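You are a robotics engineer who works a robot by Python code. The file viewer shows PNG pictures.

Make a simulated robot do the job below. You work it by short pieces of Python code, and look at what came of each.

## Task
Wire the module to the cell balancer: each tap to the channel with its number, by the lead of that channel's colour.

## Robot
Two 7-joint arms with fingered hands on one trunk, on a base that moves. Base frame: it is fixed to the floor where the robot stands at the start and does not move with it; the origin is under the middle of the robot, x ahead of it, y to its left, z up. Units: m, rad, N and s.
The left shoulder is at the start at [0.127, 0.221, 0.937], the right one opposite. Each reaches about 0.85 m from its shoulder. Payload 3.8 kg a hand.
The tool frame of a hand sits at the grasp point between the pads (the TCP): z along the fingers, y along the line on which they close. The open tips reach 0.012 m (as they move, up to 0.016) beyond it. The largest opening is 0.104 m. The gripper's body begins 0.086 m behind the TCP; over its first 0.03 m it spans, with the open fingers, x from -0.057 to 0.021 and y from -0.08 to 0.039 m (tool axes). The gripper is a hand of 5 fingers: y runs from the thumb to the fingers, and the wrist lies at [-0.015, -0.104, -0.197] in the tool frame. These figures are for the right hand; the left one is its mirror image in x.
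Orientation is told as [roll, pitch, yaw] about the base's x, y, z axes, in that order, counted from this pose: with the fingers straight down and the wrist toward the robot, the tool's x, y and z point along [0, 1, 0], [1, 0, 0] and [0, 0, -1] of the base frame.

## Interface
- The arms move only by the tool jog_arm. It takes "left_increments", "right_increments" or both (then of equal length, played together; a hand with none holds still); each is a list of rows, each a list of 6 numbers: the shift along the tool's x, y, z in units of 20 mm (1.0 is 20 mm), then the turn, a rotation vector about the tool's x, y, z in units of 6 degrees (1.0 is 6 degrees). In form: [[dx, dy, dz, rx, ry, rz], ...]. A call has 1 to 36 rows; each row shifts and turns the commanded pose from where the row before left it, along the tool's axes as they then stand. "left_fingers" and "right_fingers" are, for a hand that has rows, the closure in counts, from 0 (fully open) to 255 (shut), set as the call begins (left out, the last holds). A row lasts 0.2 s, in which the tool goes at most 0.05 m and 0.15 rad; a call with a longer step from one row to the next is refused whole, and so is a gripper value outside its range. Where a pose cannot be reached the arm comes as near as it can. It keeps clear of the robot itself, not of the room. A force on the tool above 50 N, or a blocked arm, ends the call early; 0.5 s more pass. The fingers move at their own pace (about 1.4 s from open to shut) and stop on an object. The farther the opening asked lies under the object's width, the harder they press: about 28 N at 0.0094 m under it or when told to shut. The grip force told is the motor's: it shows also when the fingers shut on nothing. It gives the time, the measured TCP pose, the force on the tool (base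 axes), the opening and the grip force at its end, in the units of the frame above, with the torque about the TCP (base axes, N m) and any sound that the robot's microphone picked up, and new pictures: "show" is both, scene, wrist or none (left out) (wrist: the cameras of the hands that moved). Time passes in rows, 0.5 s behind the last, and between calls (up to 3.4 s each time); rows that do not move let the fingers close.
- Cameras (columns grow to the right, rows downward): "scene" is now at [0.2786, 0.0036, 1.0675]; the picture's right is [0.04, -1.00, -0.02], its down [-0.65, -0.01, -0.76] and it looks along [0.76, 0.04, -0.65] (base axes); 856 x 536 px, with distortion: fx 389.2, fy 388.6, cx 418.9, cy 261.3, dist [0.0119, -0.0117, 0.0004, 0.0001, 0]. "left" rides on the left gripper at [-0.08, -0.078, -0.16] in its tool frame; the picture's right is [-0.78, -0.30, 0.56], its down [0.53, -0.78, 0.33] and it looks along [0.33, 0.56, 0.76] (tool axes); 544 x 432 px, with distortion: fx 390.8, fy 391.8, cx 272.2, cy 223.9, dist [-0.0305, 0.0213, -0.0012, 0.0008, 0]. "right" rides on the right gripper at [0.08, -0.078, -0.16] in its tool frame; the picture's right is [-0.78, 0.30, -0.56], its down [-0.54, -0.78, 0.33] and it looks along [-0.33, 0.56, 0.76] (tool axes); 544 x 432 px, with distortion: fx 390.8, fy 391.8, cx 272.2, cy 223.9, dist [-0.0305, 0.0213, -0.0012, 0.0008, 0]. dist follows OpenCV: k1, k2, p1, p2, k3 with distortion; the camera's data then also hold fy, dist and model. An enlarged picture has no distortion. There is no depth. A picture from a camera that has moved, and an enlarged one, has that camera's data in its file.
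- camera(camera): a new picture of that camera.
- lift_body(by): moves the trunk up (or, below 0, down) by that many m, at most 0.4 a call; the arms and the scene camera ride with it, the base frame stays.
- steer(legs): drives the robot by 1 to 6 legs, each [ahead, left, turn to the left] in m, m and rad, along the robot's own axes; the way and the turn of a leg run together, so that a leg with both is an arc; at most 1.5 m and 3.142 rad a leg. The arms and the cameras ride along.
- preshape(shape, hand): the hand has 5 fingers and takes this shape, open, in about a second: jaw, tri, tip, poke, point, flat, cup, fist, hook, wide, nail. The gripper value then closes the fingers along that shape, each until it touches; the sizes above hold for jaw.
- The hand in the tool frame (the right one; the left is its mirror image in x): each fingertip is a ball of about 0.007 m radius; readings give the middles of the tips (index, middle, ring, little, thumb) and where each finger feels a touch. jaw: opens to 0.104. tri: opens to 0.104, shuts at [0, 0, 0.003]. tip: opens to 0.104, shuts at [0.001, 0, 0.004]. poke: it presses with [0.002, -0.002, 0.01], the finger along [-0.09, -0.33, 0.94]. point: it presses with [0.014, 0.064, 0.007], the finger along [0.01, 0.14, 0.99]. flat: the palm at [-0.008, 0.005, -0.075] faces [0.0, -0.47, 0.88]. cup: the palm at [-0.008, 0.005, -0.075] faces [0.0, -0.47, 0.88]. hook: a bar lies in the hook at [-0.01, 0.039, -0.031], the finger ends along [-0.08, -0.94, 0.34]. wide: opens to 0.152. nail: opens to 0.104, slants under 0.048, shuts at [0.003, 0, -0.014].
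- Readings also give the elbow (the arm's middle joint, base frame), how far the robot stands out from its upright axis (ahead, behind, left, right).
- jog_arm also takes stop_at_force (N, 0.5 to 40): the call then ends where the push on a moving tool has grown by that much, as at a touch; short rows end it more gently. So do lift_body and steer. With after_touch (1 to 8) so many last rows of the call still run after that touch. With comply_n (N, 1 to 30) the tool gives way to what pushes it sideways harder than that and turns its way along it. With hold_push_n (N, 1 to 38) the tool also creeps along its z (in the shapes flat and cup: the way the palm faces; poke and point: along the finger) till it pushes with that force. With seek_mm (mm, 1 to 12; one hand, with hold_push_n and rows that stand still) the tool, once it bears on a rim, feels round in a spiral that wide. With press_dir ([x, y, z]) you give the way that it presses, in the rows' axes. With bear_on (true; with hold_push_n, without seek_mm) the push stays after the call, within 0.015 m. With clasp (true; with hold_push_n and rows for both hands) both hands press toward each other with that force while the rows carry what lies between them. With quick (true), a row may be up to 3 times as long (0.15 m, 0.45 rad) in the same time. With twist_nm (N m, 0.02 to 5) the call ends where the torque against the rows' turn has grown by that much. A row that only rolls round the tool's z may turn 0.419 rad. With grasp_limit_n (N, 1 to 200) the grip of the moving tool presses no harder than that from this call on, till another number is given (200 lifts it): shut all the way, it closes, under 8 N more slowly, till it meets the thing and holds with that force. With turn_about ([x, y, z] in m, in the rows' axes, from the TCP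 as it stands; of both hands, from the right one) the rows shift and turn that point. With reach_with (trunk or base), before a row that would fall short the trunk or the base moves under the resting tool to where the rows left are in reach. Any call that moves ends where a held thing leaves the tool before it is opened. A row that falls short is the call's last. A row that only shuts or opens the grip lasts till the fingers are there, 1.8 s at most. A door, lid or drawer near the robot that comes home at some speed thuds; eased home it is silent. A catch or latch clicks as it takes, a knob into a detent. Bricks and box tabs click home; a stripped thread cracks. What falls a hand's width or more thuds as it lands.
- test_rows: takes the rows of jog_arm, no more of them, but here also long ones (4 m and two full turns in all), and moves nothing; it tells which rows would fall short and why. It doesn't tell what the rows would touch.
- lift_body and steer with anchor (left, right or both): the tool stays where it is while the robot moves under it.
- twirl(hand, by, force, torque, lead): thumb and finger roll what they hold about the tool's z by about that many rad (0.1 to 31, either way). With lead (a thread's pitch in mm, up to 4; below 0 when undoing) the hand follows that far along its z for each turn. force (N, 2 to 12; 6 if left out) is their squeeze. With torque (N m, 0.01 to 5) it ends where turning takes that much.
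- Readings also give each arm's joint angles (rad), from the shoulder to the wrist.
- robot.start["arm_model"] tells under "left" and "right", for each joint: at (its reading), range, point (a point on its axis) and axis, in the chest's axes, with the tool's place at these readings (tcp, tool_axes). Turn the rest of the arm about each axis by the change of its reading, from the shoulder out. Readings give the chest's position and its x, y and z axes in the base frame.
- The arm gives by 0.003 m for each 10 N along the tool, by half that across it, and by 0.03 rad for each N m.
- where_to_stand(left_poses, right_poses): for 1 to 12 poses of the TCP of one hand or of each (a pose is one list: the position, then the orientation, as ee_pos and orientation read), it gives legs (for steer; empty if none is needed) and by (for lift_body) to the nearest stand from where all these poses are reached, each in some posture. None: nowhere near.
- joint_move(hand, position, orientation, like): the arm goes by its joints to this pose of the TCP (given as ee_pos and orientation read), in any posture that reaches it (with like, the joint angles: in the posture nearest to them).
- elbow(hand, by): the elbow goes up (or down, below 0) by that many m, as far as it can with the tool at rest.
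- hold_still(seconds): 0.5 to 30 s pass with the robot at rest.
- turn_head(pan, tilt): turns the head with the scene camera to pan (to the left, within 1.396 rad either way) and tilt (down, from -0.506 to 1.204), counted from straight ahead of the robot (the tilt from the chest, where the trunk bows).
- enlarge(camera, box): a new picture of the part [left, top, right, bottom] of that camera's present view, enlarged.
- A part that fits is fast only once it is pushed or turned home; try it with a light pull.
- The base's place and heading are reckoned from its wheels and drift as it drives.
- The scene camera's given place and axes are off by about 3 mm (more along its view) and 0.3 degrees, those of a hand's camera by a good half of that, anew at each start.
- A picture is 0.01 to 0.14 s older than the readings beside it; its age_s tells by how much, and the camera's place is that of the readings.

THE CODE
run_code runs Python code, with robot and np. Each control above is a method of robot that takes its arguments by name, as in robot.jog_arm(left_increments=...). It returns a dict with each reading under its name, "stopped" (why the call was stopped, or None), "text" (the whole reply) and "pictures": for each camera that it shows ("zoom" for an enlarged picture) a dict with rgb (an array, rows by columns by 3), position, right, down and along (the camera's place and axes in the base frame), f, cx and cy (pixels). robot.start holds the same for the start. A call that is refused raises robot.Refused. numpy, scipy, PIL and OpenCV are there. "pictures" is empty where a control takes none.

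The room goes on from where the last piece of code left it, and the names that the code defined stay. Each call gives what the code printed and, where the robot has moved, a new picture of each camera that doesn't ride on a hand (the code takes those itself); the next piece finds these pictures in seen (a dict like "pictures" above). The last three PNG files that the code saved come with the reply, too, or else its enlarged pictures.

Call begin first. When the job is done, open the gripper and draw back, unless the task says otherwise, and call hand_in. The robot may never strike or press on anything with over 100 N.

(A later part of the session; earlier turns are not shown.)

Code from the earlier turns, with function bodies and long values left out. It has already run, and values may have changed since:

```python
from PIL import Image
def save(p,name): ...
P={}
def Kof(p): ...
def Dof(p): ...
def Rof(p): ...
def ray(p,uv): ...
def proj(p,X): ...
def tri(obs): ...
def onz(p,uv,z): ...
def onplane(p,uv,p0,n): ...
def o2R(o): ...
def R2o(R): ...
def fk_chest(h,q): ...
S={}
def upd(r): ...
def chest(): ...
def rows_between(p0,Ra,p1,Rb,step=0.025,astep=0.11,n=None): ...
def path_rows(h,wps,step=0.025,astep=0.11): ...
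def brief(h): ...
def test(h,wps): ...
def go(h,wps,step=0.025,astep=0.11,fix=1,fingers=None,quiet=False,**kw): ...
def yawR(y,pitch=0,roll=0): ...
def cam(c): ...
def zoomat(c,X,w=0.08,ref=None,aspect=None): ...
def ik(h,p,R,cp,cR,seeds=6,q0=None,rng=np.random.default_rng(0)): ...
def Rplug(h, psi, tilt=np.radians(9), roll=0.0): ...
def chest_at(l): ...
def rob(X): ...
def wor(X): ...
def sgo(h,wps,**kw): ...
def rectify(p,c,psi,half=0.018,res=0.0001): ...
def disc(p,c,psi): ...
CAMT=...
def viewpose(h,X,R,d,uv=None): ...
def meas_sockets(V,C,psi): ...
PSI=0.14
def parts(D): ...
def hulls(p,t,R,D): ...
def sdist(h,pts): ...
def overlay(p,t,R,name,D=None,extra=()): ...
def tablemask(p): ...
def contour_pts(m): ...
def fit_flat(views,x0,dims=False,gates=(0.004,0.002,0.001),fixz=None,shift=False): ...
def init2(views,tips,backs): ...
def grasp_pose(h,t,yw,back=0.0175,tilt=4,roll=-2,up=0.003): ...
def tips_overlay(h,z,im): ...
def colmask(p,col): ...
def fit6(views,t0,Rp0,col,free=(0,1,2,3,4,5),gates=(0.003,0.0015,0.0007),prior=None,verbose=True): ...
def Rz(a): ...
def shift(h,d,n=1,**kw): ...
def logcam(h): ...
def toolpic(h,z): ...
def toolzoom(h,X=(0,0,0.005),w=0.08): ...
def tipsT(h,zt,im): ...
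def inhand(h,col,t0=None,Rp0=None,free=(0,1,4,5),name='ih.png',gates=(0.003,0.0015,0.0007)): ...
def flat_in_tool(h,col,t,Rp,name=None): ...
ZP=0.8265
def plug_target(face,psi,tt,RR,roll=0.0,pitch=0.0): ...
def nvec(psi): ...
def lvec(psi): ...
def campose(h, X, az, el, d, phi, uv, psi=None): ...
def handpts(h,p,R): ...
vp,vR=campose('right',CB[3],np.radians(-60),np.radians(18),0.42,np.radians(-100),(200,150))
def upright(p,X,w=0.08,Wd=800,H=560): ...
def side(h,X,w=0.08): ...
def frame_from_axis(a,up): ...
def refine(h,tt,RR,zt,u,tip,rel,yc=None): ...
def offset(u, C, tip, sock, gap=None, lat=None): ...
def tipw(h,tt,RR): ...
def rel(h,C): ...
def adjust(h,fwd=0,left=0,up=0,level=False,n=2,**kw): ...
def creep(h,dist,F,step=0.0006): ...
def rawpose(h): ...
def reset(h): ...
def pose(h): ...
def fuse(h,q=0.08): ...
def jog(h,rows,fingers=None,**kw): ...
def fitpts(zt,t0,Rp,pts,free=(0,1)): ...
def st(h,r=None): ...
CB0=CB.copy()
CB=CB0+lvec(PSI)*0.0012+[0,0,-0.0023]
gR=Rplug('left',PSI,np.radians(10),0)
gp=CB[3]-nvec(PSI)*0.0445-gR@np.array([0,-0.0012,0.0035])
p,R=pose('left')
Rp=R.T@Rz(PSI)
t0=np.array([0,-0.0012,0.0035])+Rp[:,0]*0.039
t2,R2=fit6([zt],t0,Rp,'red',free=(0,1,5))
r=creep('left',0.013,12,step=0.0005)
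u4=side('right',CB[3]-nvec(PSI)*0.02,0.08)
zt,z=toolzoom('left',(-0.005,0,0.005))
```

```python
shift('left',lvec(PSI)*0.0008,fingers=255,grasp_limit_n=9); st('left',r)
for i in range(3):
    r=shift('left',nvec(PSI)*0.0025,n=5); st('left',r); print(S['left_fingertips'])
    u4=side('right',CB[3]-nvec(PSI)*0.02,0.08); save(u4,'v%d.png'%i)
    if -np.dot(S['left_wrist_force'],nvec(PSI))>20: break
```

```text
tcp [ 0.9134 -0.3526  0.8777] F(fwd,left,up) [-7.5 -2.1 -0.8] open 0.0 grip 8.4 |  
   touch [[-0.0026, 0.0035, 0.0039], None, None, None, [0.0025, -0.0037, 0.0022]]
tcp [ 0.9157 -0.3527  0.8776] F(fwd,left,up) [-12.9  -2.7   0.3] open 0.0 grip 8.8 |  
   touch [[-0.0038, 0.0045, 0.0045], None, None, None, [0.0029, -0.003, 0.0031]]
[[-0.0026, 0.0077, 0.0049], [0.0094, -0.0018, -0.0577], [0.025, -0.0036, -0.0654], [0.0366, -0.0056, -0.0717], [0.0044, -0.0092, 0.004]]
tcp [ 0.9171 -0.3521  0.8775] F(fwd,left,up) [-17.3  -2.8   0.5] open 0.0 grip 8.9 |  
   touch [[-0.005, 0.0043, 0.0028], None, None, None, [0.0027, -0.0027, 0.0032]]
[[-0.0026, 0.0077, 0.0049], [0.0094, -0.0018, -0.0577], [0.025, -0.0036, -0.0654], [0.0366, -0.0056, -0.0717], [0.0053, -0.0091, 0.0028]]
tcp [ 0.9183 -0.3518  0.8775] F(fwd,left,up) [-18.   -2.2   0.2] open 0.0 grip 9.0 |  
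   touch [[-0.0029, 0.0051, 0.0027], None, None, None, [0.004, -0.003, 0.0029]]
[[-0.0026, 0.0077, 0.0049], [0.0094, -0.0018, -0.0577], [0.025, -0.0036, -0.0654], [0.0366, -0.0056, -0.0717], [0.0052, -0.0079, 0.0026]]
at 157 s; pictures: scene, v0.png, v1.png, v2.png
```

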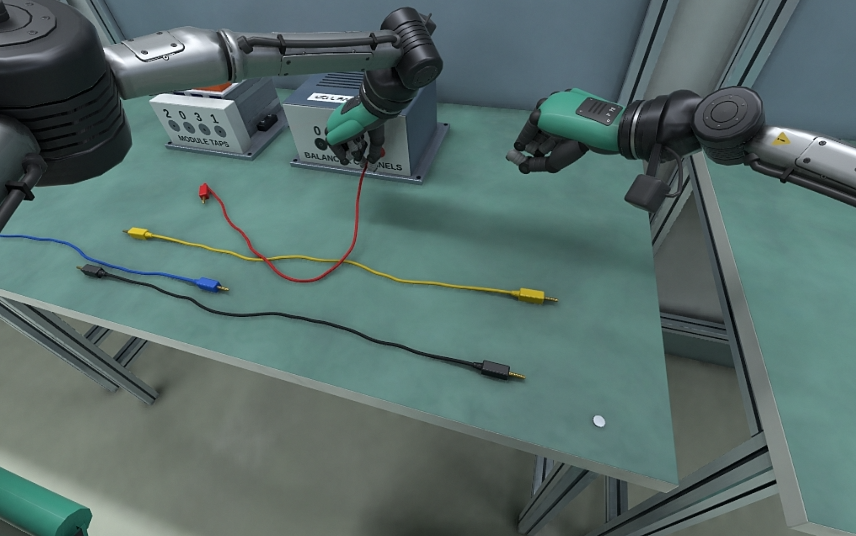

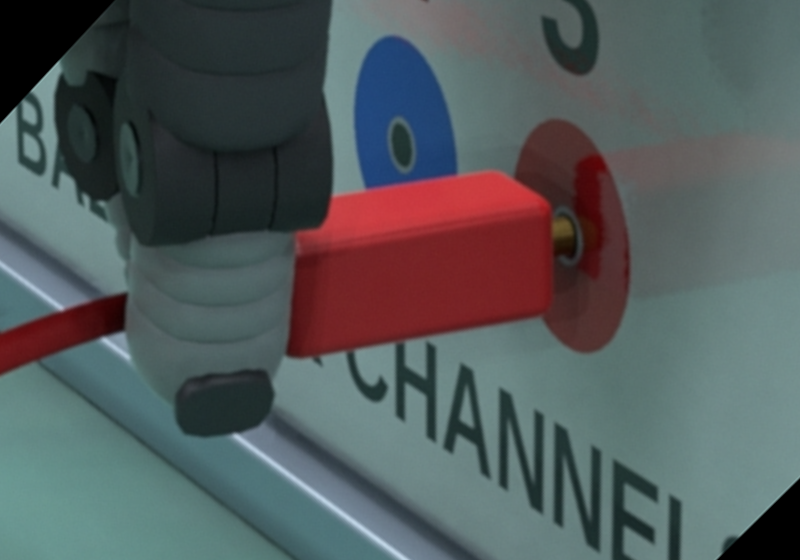

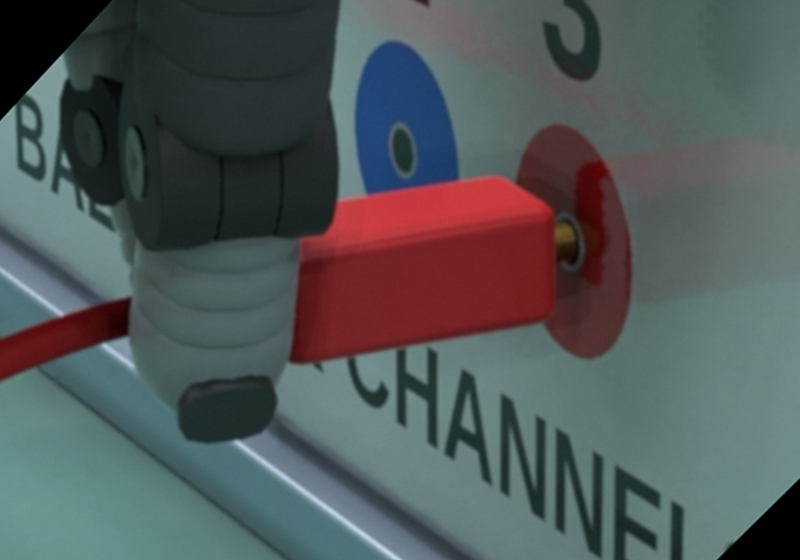

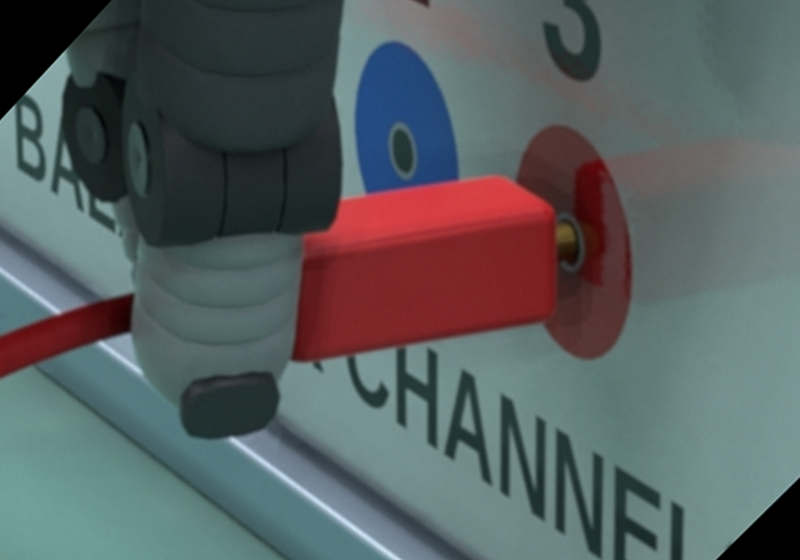

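```python
def ft(h,sec=0.8):
    r=upd(robot.hold_still(seconds=sec)); F=Rz(PSI).T@np.array(r[h+'_wrist_force']); T=Rz(PSI).T@np.array(r[h+'_torque'])
    print('F',F.round(2),'T',T.round(3),'tcp',rawpose(h)[0]); return F
ft('left')
shift('left',-nvec(PSI)*0.002,n=2); ft('left')
for i in range(3):
    r=shift('left',-lvec(PSI)*0.001,n=2); F=ft('left')
    u4=side('right',CB[3]-nvec(PSI)*0.02,0.08); save(u4,'v%d.png'%i)
    if F[1]>1.2: break
```

```text
F [-19.61  -2.29  -0.4 ] T [0.004 0.03  0.09 ] tcp [ 0.9146 -0.3519  0.8777]
F [-18.1  -3.    0.6] T [0.003 0.02  0.09 ] tcp [ 0.9145 -0.3518  0.8774]
F [-16.82  -2.58   0.  ] T [-0.007  0.021  0.15 ] tcp [ 0.9145 -0.3518  0.8774]
F [-11.14   0.46   0.4 ] T [0.025 0.037 0.07 ] tcp [ 0.9174 -0.3539  0.8767]
F [-11.72  -1.48   0.5 ] T [-0.013  0.052  0.08 ] tcp [ 0.9174 -0.3539  0.8767]
at 163 s; pictures: scene, v0.png, v1.png, v2.png
```

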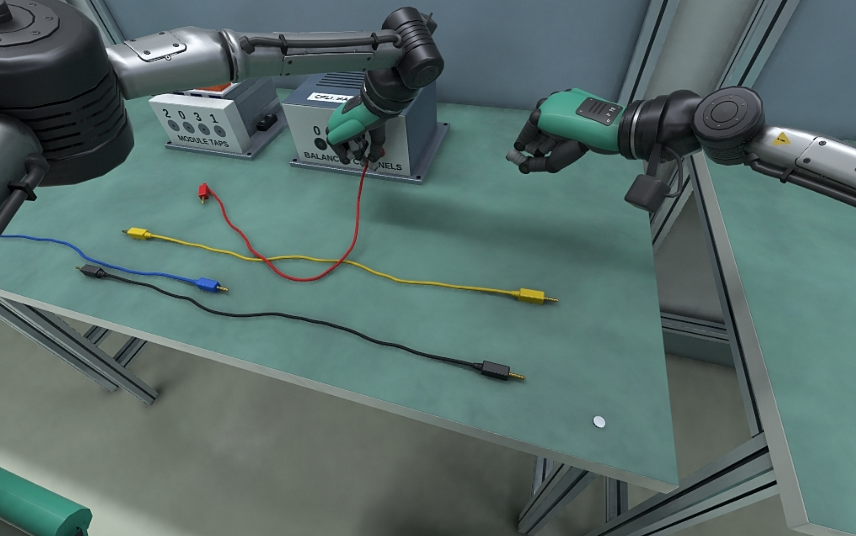

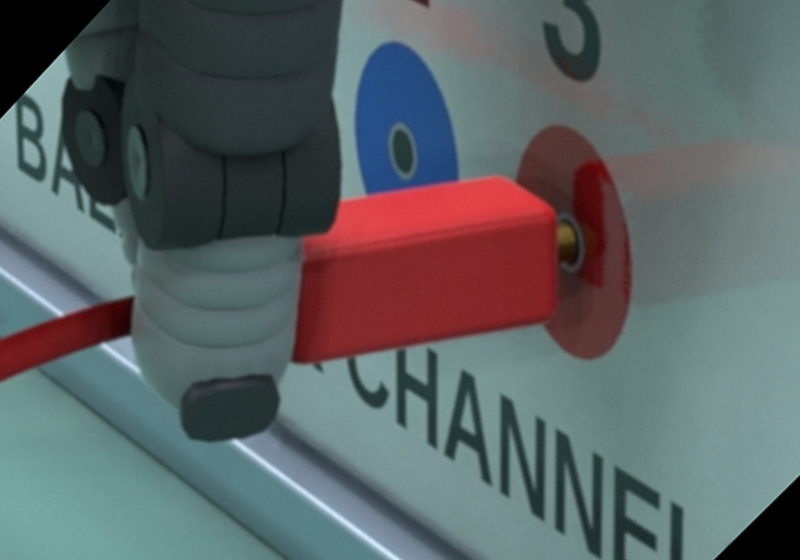

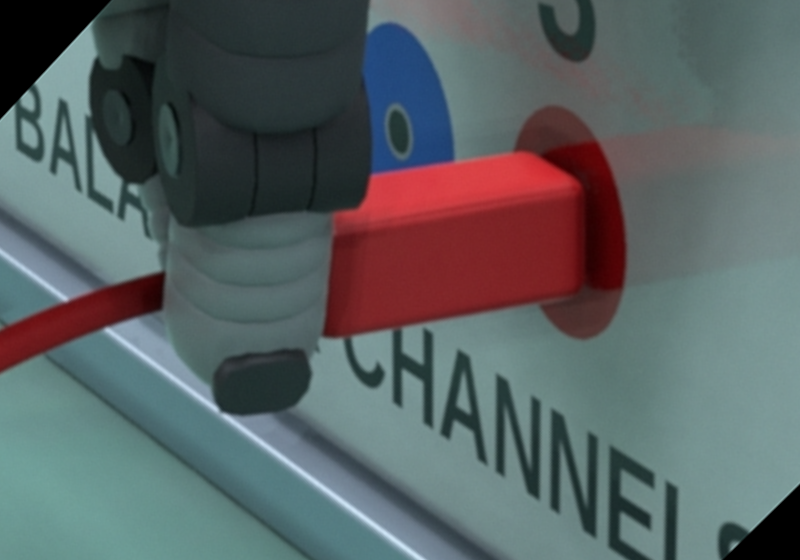

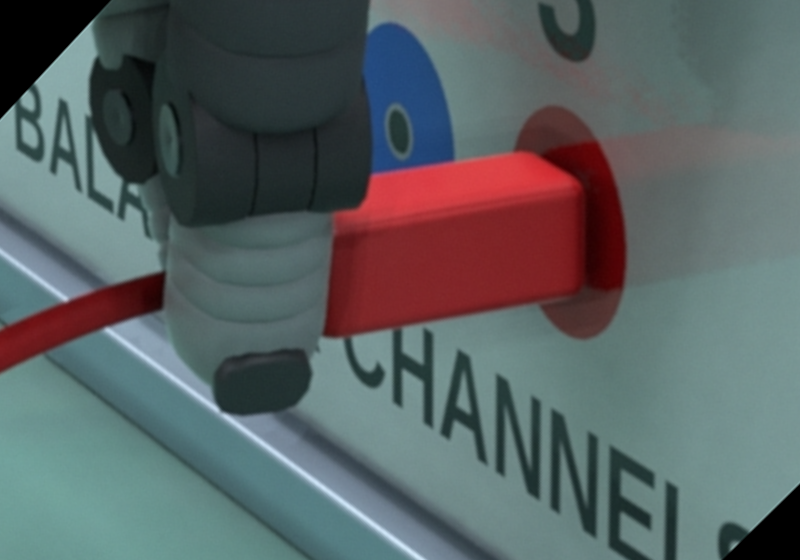

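```python
for i,(f,l,u) in enumerate([(0.002,-0.001,0),(0.002,-0.001,0),(0.0005,0.001,0.0)]):
    r=shift('left',nvec(PSI)*f+lvec(PSI)*l+[0,0,u],n=3); F=ft('left')
    u4=side('right',CB[3]-nvec(PSI)*0.01,0.06); save(u4,'v%d.png'%i)
    if F[0]<-22: break
```

```text
F [-15.23   1.54   1.4 ] T [ 0.018 -0.013  0.11 ] tcp [ 0.919  -0.3529  0.8773]
F [-18.47   1.49  -0.8 ] T [0.004 0.03  0.1  ] tcp [ 0.9191 -0.3539  0.8772]
F [-20.42  -0.15   0.1 ] T [0.017 0.048 0.18 ] tcp [ 0.9193 -0.3537  0.8772]
at 169 s; pictures: scene, v0.png, v1.png, v2.png
```

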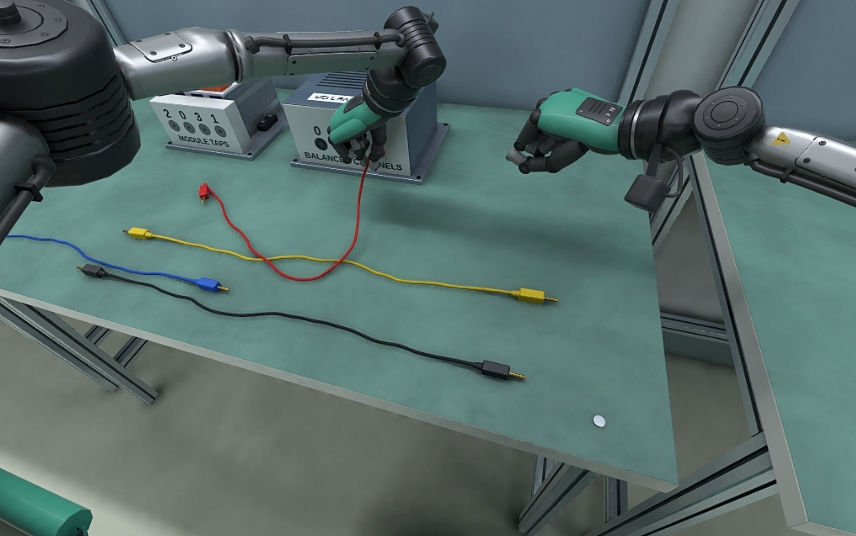

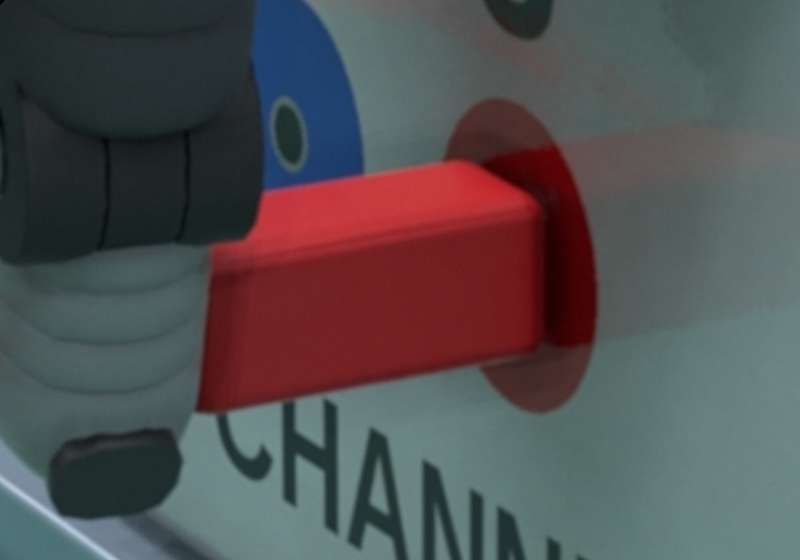

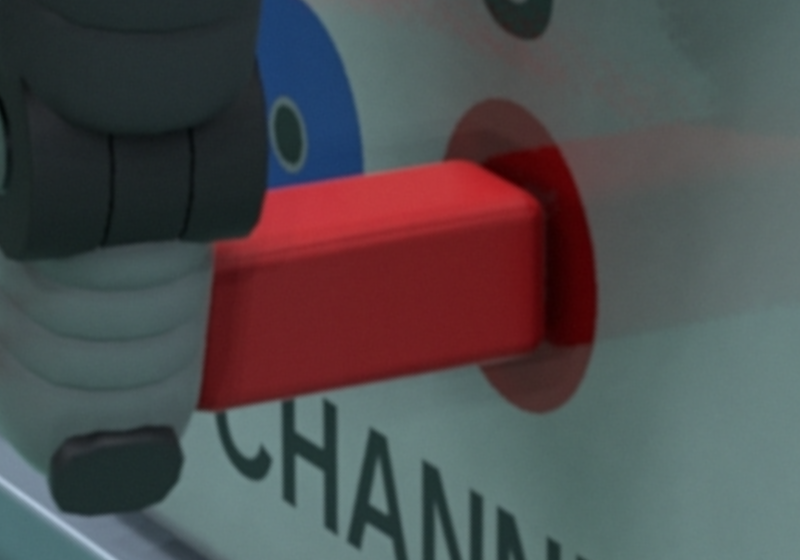

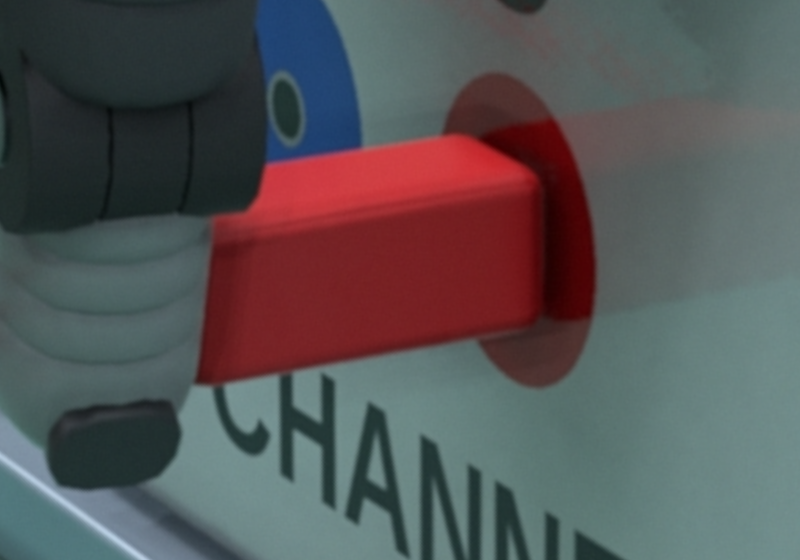

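```python
def unload(h,lim=3.5):
    for i in range(8):
        F=Rz(PSI).T@np.array(S[h+'_wrist_force'])
        if F[0]>-lim: break
        shift(h,-nvec(PSI)*min(0.003,max(0.0008,(-F[0]-1.5)*0.0003)),n=2)
    return F
print(unload('left'))
r=jog('left',[[0]*6]*4,fingers=208); st('left',r)
shift('left',-nvec(PSI)*0.003,n=1)
shift('left',-nvec(PSI)*0.01+[0,0,0.05],n=5); reset('left')
u4=side('right',CB[3]-nvec(PSI)*0.015,0.07); save(u4,'v0.png'); P['seat3']=u4
zt,z=toolzoom('left',(-0.01,0.01,0.05),0.12); save(z,'v1.png')
```

```text
[-2.4589 -0.9663 -0.3   ]
tcp [ 0.9149 -0.3545  0.8777] F(fwd,left,up) [-0.2  0.8  0. ] open 0.0198 grip 0.1 |  
   touch None
at 175 s; pictures: scene, v0.png, v1.png
```

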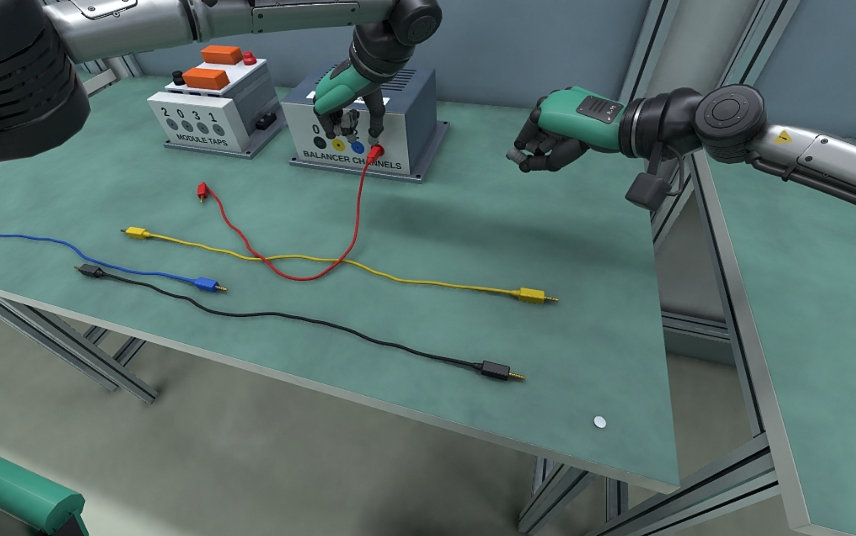

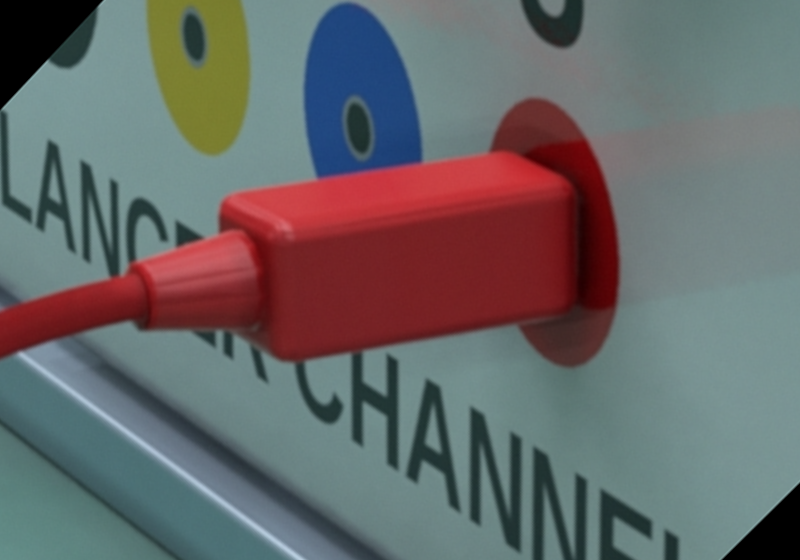

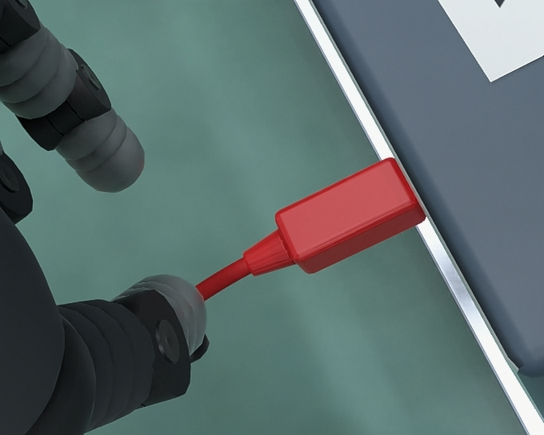

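```python
t3,R3=fit6([z],CB0[3]+[0,0,-0.0023],Rz(PSI),'red',free=(0,1,5)); print('seated rel CB0',Rz(PSI).T@(t3-CB0[3])*1000,np.arctan2(R3[1,0],R3[0,0]))
CB=CB0+[0,0,-0.0023]
PARK_R=(np.array([0.86,-0.95,1.08]),vR)
reset('right'); sgo('right',[PARK_R],fix=0)
sc=cam('scene')
def coarse(sc,tip,back):
    a=onz(sc,tip,ZP);b=onz(sc,back,ZP);d=(a-b)/np.linalg.norm(a-b); return a-d*0.018,np.arctan2(d[1],d[0])
t,yw=coarse(seen['scene'],(558,300),(513,293)); print(t,yw)
def hover(h,t,yw,dz=0.045):
    gp,gR=grasp_pose(h,t,yw,back=0.0155,tilt=1,roll=0); return np.r_[gp[:2],ZP+0.006+dz],gR
hp,hR=hover('left',t,yw)
p,R=pose('left')
sgo('left',[(p-nvec(PSI)*0.06+[0,0,0.02],R)],fix=0)
upd(robot.preshape(shape='tri',hand='left'))
sgo('left',[(hp+[0,0,0.05],hR),(hp,hR)],fix=0,fingers=195)
z=zoomat('left',t,0.1); save(z,'v1.png')
```

```text
fit6 [ 0.9526 -0.3472  0.8737] axis [0.9916 0.1292 0.    ] rms 0.227 207
seated rel CB0 [-2.3196  1.1629 -2.3   ] 0.1295757669060264
right p [ 0.8598 -0.9491  1.0797] o(deg) [ -9.7 -32.1  80.9] F [0.5, -0.6, -0.1] open 0.0002 grip 0.0 stop None
[ 0.7937 -0.6695  0.8265] -1.3717317991875895
left p [ 0.8461 -0.3659  0.9467] o(deg) [-9.9 -0.1 97.6] F [0.3, 0.7, -0.1] open 0.0198 grip 0.1 stop None
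left p [ 0.7905 -0.6542  0.8771] o(deg) [-1.   0.2 11.6] F [-0.4, 0.7, 0.4] open 0.0246 grip 0.1 stop None
at 185 s; pictures: scene, v1.png
```

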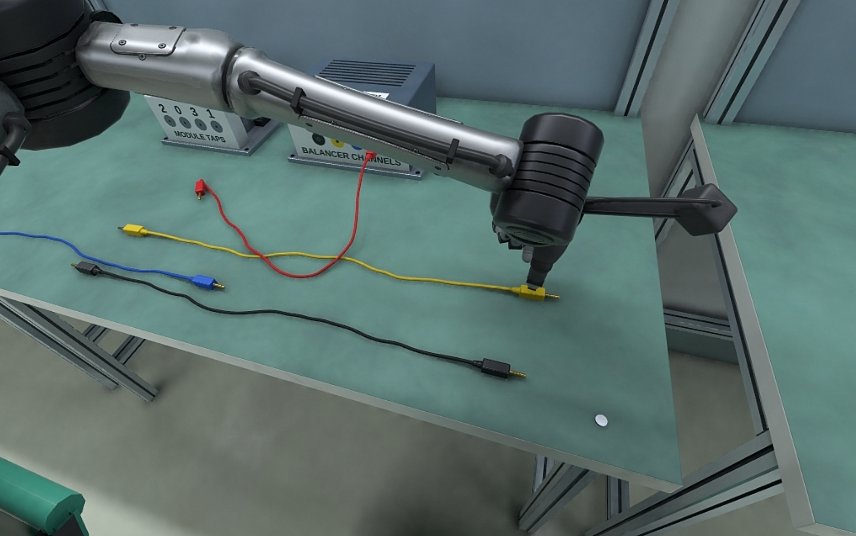

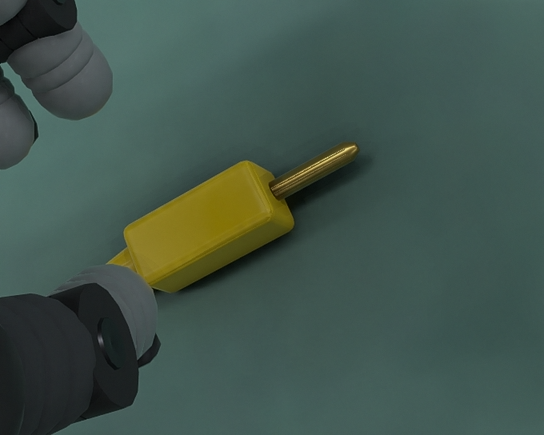

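```python
def worldpic(h,z):
    p,R=pose(h); t,Rc=CAMT[h]; u,s,vt=np.linalg.svd(Rc); Rw=R@u@vt
    q=dict(z); q.update(position=p+R@t,right=Rw[:,0],down=Rw[:,1],along=Rw[:,2]); return q
def locate(h,col,t,yw,name=None,w=0.1,gates=(0.006,0.003,0.0015,0.0007)):
    z=worldpic(h,zoomat(h,t,w))
    t1,R1=fit6([z],np.r_[t[:2],ZP],Rz(yw),col,free=(0,1,5),gates=gates)
    overlay(z,t1,R1,name); return t1,np.arctan2(R1[1,0],R1[0,0])
def straddle(h,col,t,yw):
    hp,hR=hover(h,t,yw,0.015); go(h,[(hp,hR)],fix=0,step=0.01,fingers=195,quiet=True)
    t,yw=locate(h,col,t,yw,'v0.png',0.09,(0.003,0.0015,0.0007))
    hp,hR=hover(h,t,yw,0.004); hp=hp+hR@np.array([0,0.0008,0])
    r=go(h,[(hp+[0,0,0.01],hR),(hp,hR)],fix=0,step=0.004,stop_at_force=3)
    tt,RR=flat_in_tool(h,col,t,Rz(yw),'v1.png')
    return t,yw,tt,RR
t,yw=locate('left','yellow',t,yw,'v2.png')
t,yw,tt,RR=straddle('left','yellow',t,yw)
```

```text
fit6 [ 0.7987 -0.6718  0.8265] axis [ 0.1913 -0.9815  0.    ] rms 0.189 266
fit6 [ 0.7981 -0.6718  0.8265] axis [ 0.1927 -0.9813  0.    ] rms 0.205 264
left p [ 0.7969 -0.6563  0.8372] o(deg) [-0.8 -0.2 11.1] F [-0.2, 0.3, 0.3] open 0.0246 grip 0.0 stop None
flat in tool: face [-15.5  -2.2  11. ] axis [-1.     0.005  0.016]
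at 188 s; pictures: scene, v2.png, v0.png, v1.png
```

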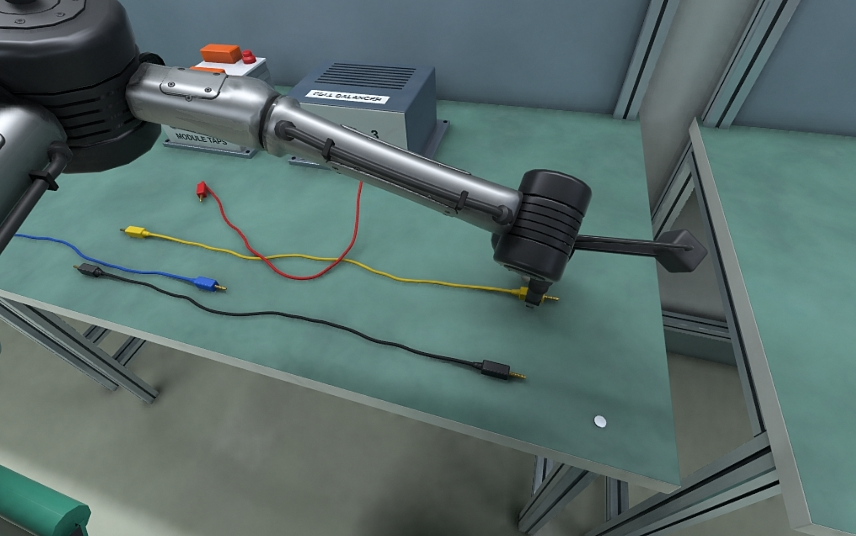

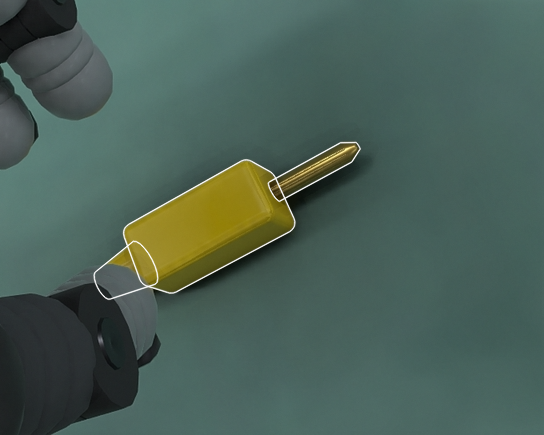

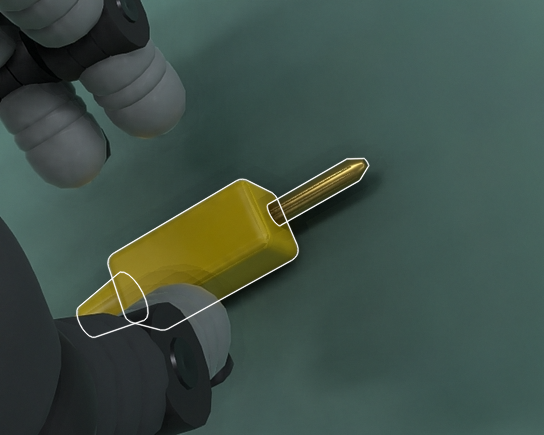

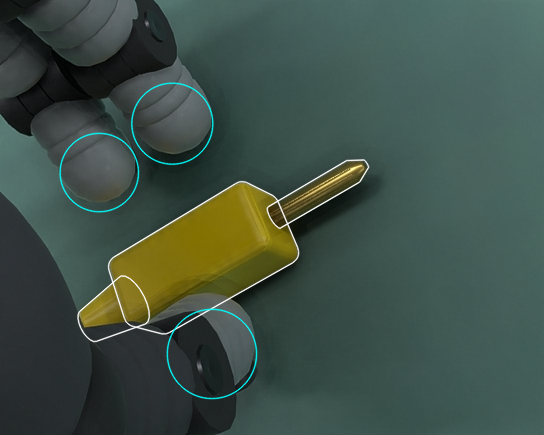

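```python
def pick(h,col,t,yw,tt,want=0.016):
    s=1 if h=='right' else -1
    r=jog(h,[[float((tt[0]-s*want)/0.02),float((tt[1]+0.0015)/0.02),0,0,0,0],[0]*6],fingers=210)
    p,R=pose(h)
    r=jog(h,rows_between(p,R,p+[0,0,-0.009],R,step=0.0005),stop_at_force=3); print(rawpose(h)[0],r.get(h+'_touch'))
    r=jog(h,[[0]*6]*6,hold_push_n=4); print(rawpose(h)[0],S[h+'_wrist_force'],r.get(h+'_touch'))
    r=jog(h,[[0]*6]*6,fingers=255,grasp_limit_n=6,hold_push_n=3); print(rawpose(h)[0],S[h+'_opening'],S[h+'_grip_force'],r.get(h+'_touch'))
    tt,RR=flat_in_tool(h,col,t,Rz(yw),'v0.png')
    r=shift(h,[0,0,0.006],n=3)
    if r['stopped']: print(r['stopped']); return tt,RR,None
    r=shift(h,[0,0,0.034],n=5); brief(h); print(r.get(h+'_touch'))
    tt[2]=0.0062
    return inhand(h,col,tt,RR,name='v1.png')
tt,RR,zt=pick('left','yellow',t,yw,tt)
```

```text
[ 0.7974 -0.6561  0.832 ] [None, None, None, None, [-0.003, -0.0211, 0.0116]]
[ 0.7969 -0.6558  0.8321] [-0.5, -0.2, 3.0] [None, None, None, None, [-0.0027, -0.0194, 0.0118]]
[ 0.7954 -0.6554  0.832 ] 0.0085 5.9 [[-0.0085, 0.0067, 0.0046], [0.0087, 0.0067, 0.0038], None, None, [-0.0009, -0.0097, 0.0056]]
flat in tool: face [-16.    2.1   5.9] axis [-0.998  0.06   0.014]
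left p [ 0.7964 -0.655   0.8706] o(deg) [-1.1  0.2 11.2] F [-0.5, 0.5, -0.7] open 0.0091 grip 6.4 stop None
[[-0.0088, 0.0063, 0.0035], [0.0093, 0.0063, 0.0038], None, None, [-0.0003, -0.0069, 0.0027]]
in hand: face [-15.5   2.3   6.2] tip [-33.5   3.    5.8] axis [-0.999  0.038 -0.023]
at 200 s; pictures: scene, v0.png, v1.png
```

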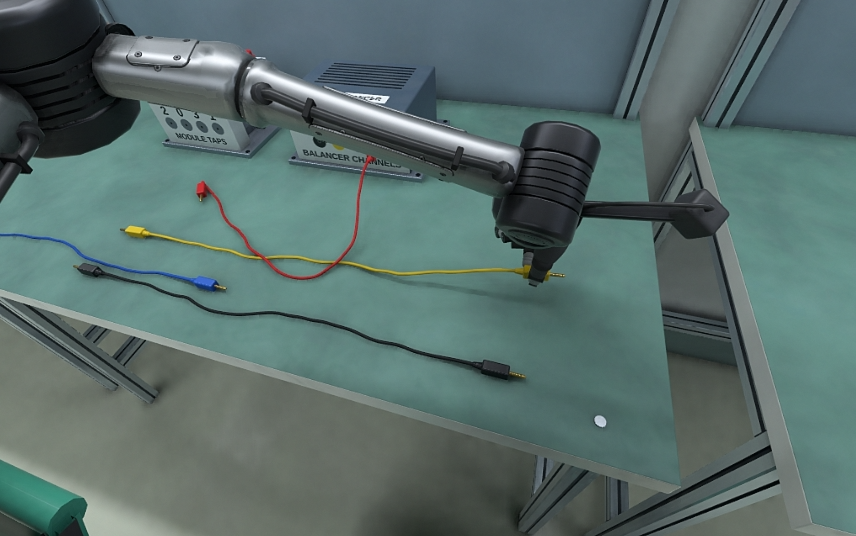

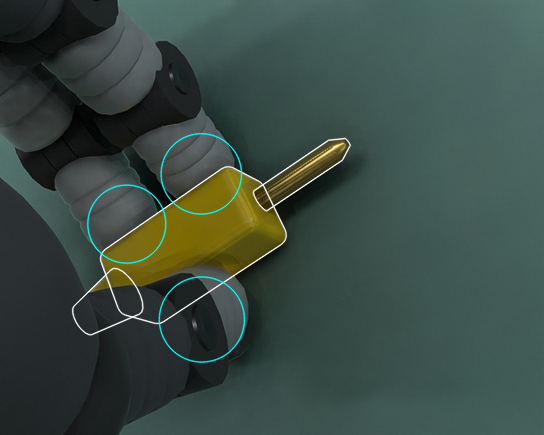

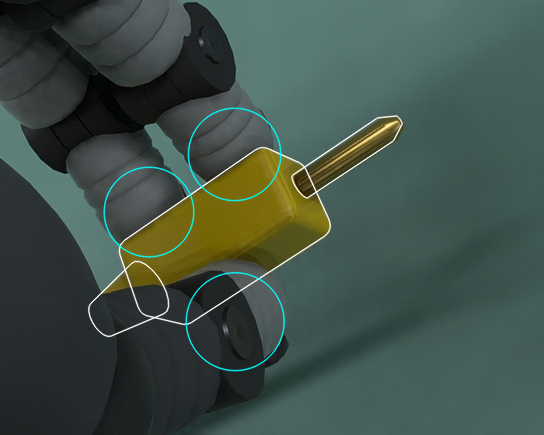

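```python
C=CB[1]
tp,tR=plug_target(C-nvec(PSI)*(0.018+0.035),PSI,tt,RR)
wps=[(np.array([0.81,-0.57,0.90]),yawR(0.7)),(np.array([0.83,-0.43,0.91]),yawR(1.3)),(tp-nvec(PSI)*0.03+[0,0,0.03],tR),(tp,tR)]
sgo('left',wps,step=0.015,astep=0.06,fix=0)
print(S['left_joint angles'],S['left_elbow'])
tt,RR,zt=inhand('left','yellow',tt,RR,name='v1.png')
vp,vR=campose('right',C,np.radians(-60),np.radians(18),0.44,np.radians(-100),(200,150)); print(vp)
sgo('right',[(vp,vR)],fix=0)
u1=side('right',C-nvec(PSI)*0.045,0.12); 
p,R=pose('left'); overlay(u1,p+R@tt,R@RR,'v2.png',extra=CB); save(u1,'v0.png')
```

```text
left p [ 0.8772 -0.2874  0.8789] o(deg) [ 1.4  0.2 96. ] F [-0.4, 0.6, 0.2] open 0.0097 grip 5.8 stop None
[1.967, 0.66, -1.965, 1.223, 1.253, -1.693, 2.051] [0.5665, -0.3055, 1.1347]
in hand: face [-14.9   1.9   6.2] tip [-32.9   2.5   5.5] axis [-0.999  0.03  -0.037]
[ 0.9148 -0.5407  0.927 ]
right p [ 0.9144 -0.5405  0.9267] o(deg) [ -9.3 -31.7  80.7] F [0.0, -0.2, 0.4] open 0.0002 grip 0.1 stop None
at 211 s; pictures: scene, v1.png, v2.png, v0.png
```

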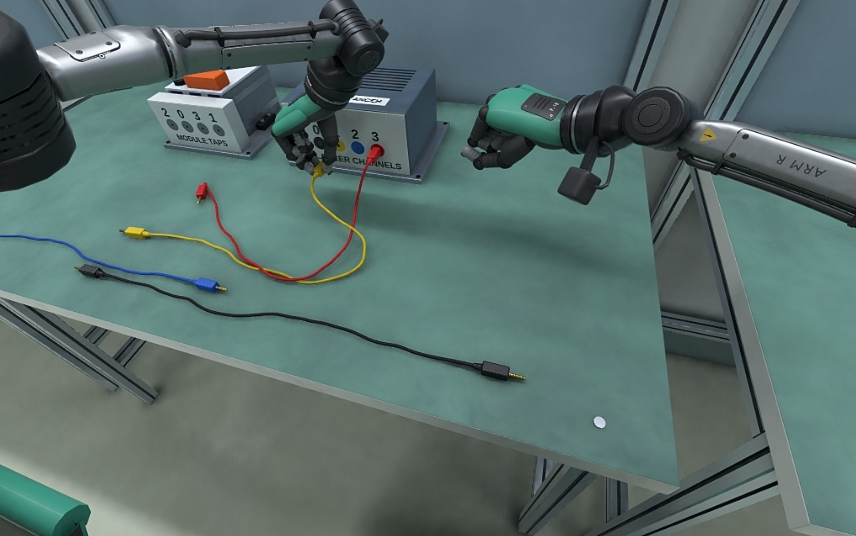

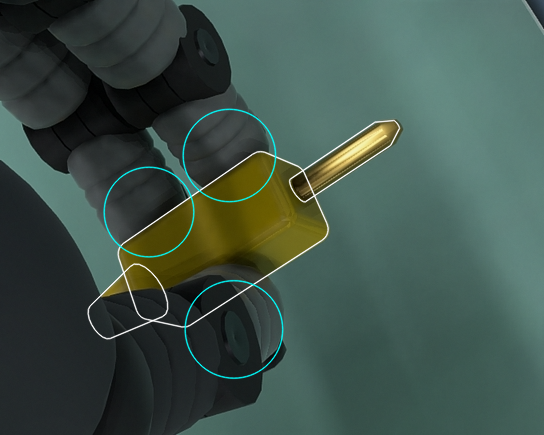

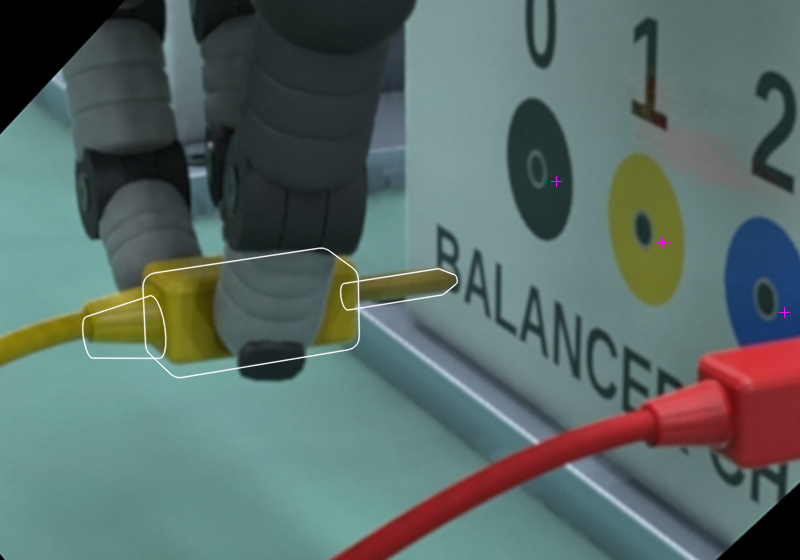

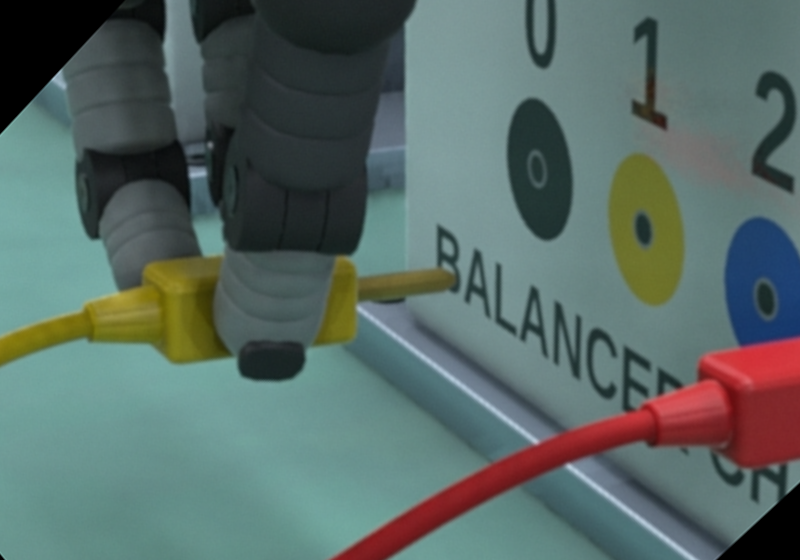

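```python
tt,RR=refine('left',tt,RR,zt,u1,(456,279),(89,322),yc=0.0008)
def goto_tip(h,C,gap,left=0,up=0,n=None):
    T,a=tipw(h,tt,RR); d=Rz(PSI).T@(C-T)*1000+np.array([-gap,left,up])
    return adjust(h,*d,level=True,n=n or int(max(2,np.linalg.norm(d)/5)))
goto_tip('left',C,12); rel('left',C)
goto_tip('left',C,4); rel('left',C)
u2=side('right',C-nvec(PSI)*0.02,0.08); save(u2,'v0.png')
```

```text
refined face [-15.    1.9   6.4] axis [-0.999  0.04   0.001] res [ 1.7 -0.  -1.9  0.2 -1.1 -1.  -0.1  0.3  0.9  0.8] | world yaw 0.2 pitch -1.4
model: gap 12.5 left 0.0 up -0.4  yaw -0.1 pitch 0.0 F(fwd,left,up) [-0.7 -0.6 -0.4] open 0.009 | 
model: gap 3.5 left 0.3 up -0.6  yaw 0.2 pitch -0.1 F(fwd,left,up) [ 0.5 -0.4 -0.5] open 0.009 |
at 213 s; pictures: scene, v0.png
```

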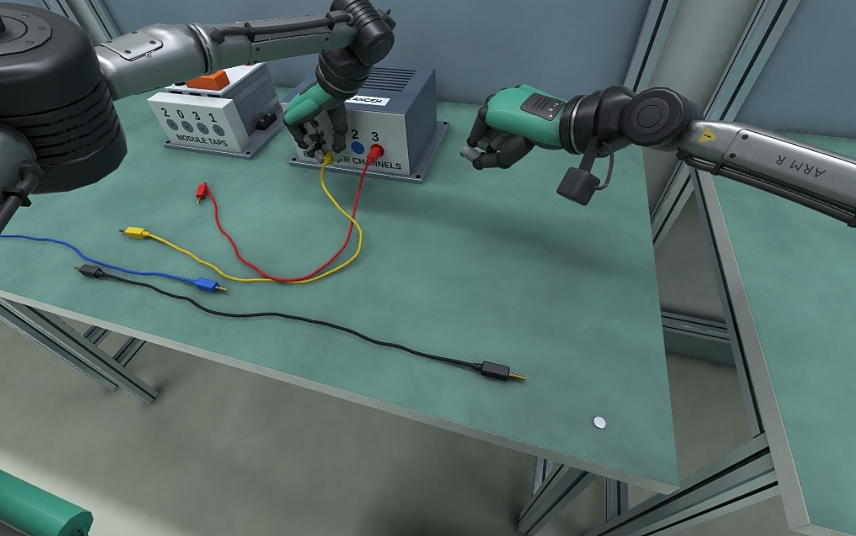

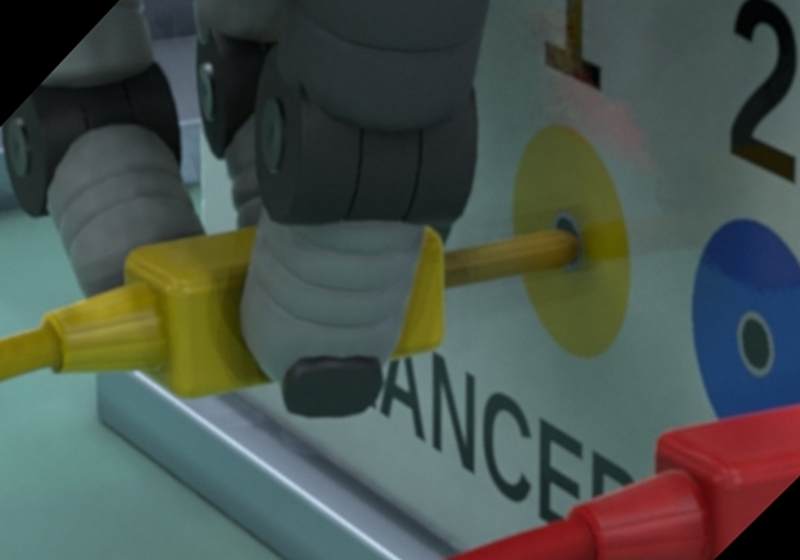

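```python
adjust('left',fwd=-2); adjust('left',left=2.2); rel('left',C)
u2=side('right',C-nvec(PSI)*0.005,0.05); save(u2,'v0.png')
```

```text
model: gap 5.5 left 2.7 up -0.3  yaw 0.3 pitch 0.0 F(fwd,left,up) [-0.1 -0.3 -0.2] open 0.009 |
at 214 s; pictures: scene, v0.png
```

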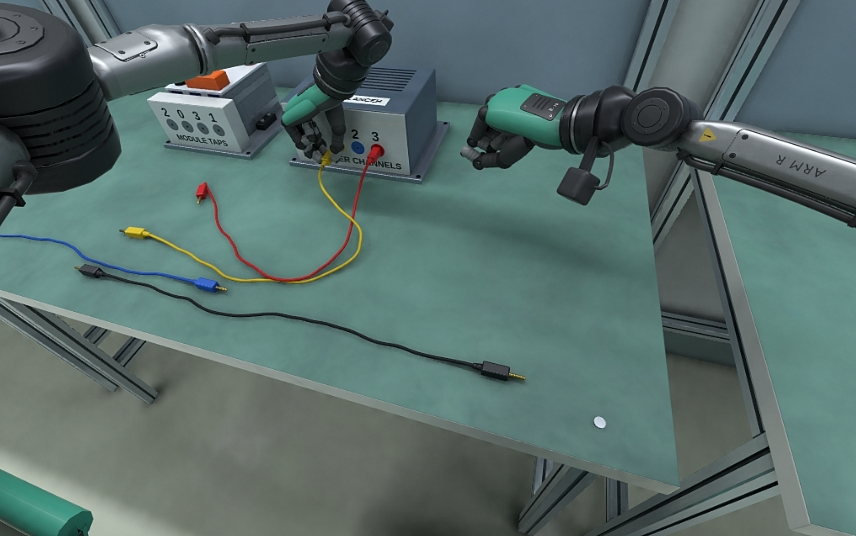

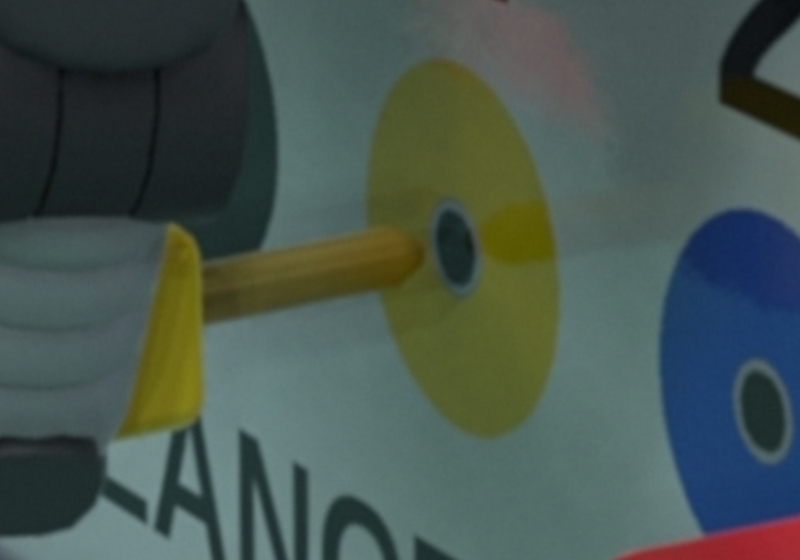

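```python
def meanF(h,r=None):
    return Rz(PSI).T@np.array(S[h+'_wrist_force'])
def pushstep(h,f,F,gain=0.35,cap=0.8):
    d=np.array([f,np.clip(F[1]*gain,-cap,cap)*(abs(F[1])>0.5),np.clip(F[2]*gain,-cap,cap)*(abs(F[2])>0.6)])/1000
    p,R=pose(h); row=[float(x) for x in R.T@(Rz(PSI)@d)/3/0.02]+[0,0,0]
    r=jog(h,[row]*3+[[0]*6]*5); return meanF(h),r
adjust('left',left=-1.0,up=0.3)
r=creep('left',0.010,2.5); rel('left',C)
u3=side('right',C-nvec(PSI)*0.02,0.08); save(u3,'v0.png')
```

```text
model: gap -4.2 left 1.9 up 0.0  yaw 0.4 pitch 0.0 F(fwd,left,up) [-2.1 -0.2  0.8] open 0.0089 |
at 219 s; pictures: scene, v0.png
```

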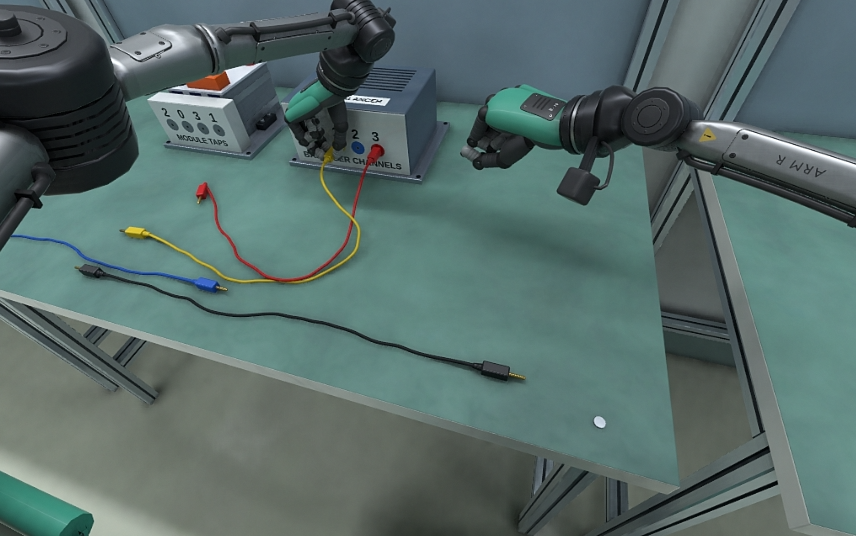

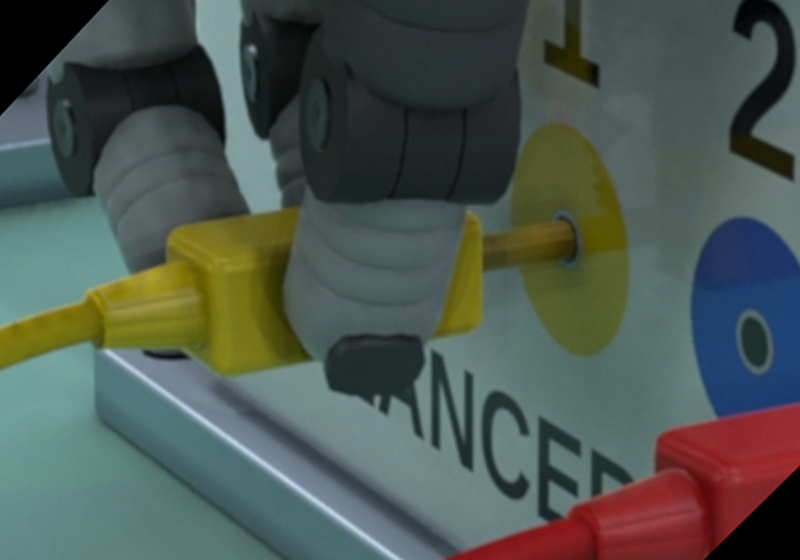

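```python
F=meanF('left')
for i in range(6):
    F,r=pushstep('left',1.4,F); print(F.round(1),rawpose('left')[0],S['left_opening'],r['stopped'])
    if F[0]<-9 or r['stopped']: break
u3=side('right',C-nvec(PSI)*0.02,0.08); save(u3,'v0.png'); print(r.get('left_touch')); print([l for l in r['text'].split('\n') if 'mean' in l])
```

```text
[-4.1  0.7 -0.3] [ 0.9168 -0.2801  0.8811] 0.0096 None
[-2.5 -0.3 -0.4] [ 0.9192 -0.2787  0.8807] 0.0088 None
[-2.6  0.4  0.6] [ 0.9197 -0.2782  0.8804] 0.0088 None
[-3.8 -0.5  0.3] [ 0.9213 -0.2791  0.8813] 0.0087 None
[-5.1 -0.4  0.1] [ 0.9234 -0.2795  0.8809] 0.0087 None
[-6.1 -1.   0.3] [ 0.9234 -0.2795  0.8809] 0.0087 None
[[-0.0091, 0.0063, 0.0037], [0.0089, 0.0051, 0.0037], None, None, [0.0008, -0.008, 0.0024]]
['left_mean force: [-5.62, -0.33, 0.16]', 'right_mean force: [-0.09, 0.13, -0.08]']
at 229 s; pictures: scene, v0.png
```

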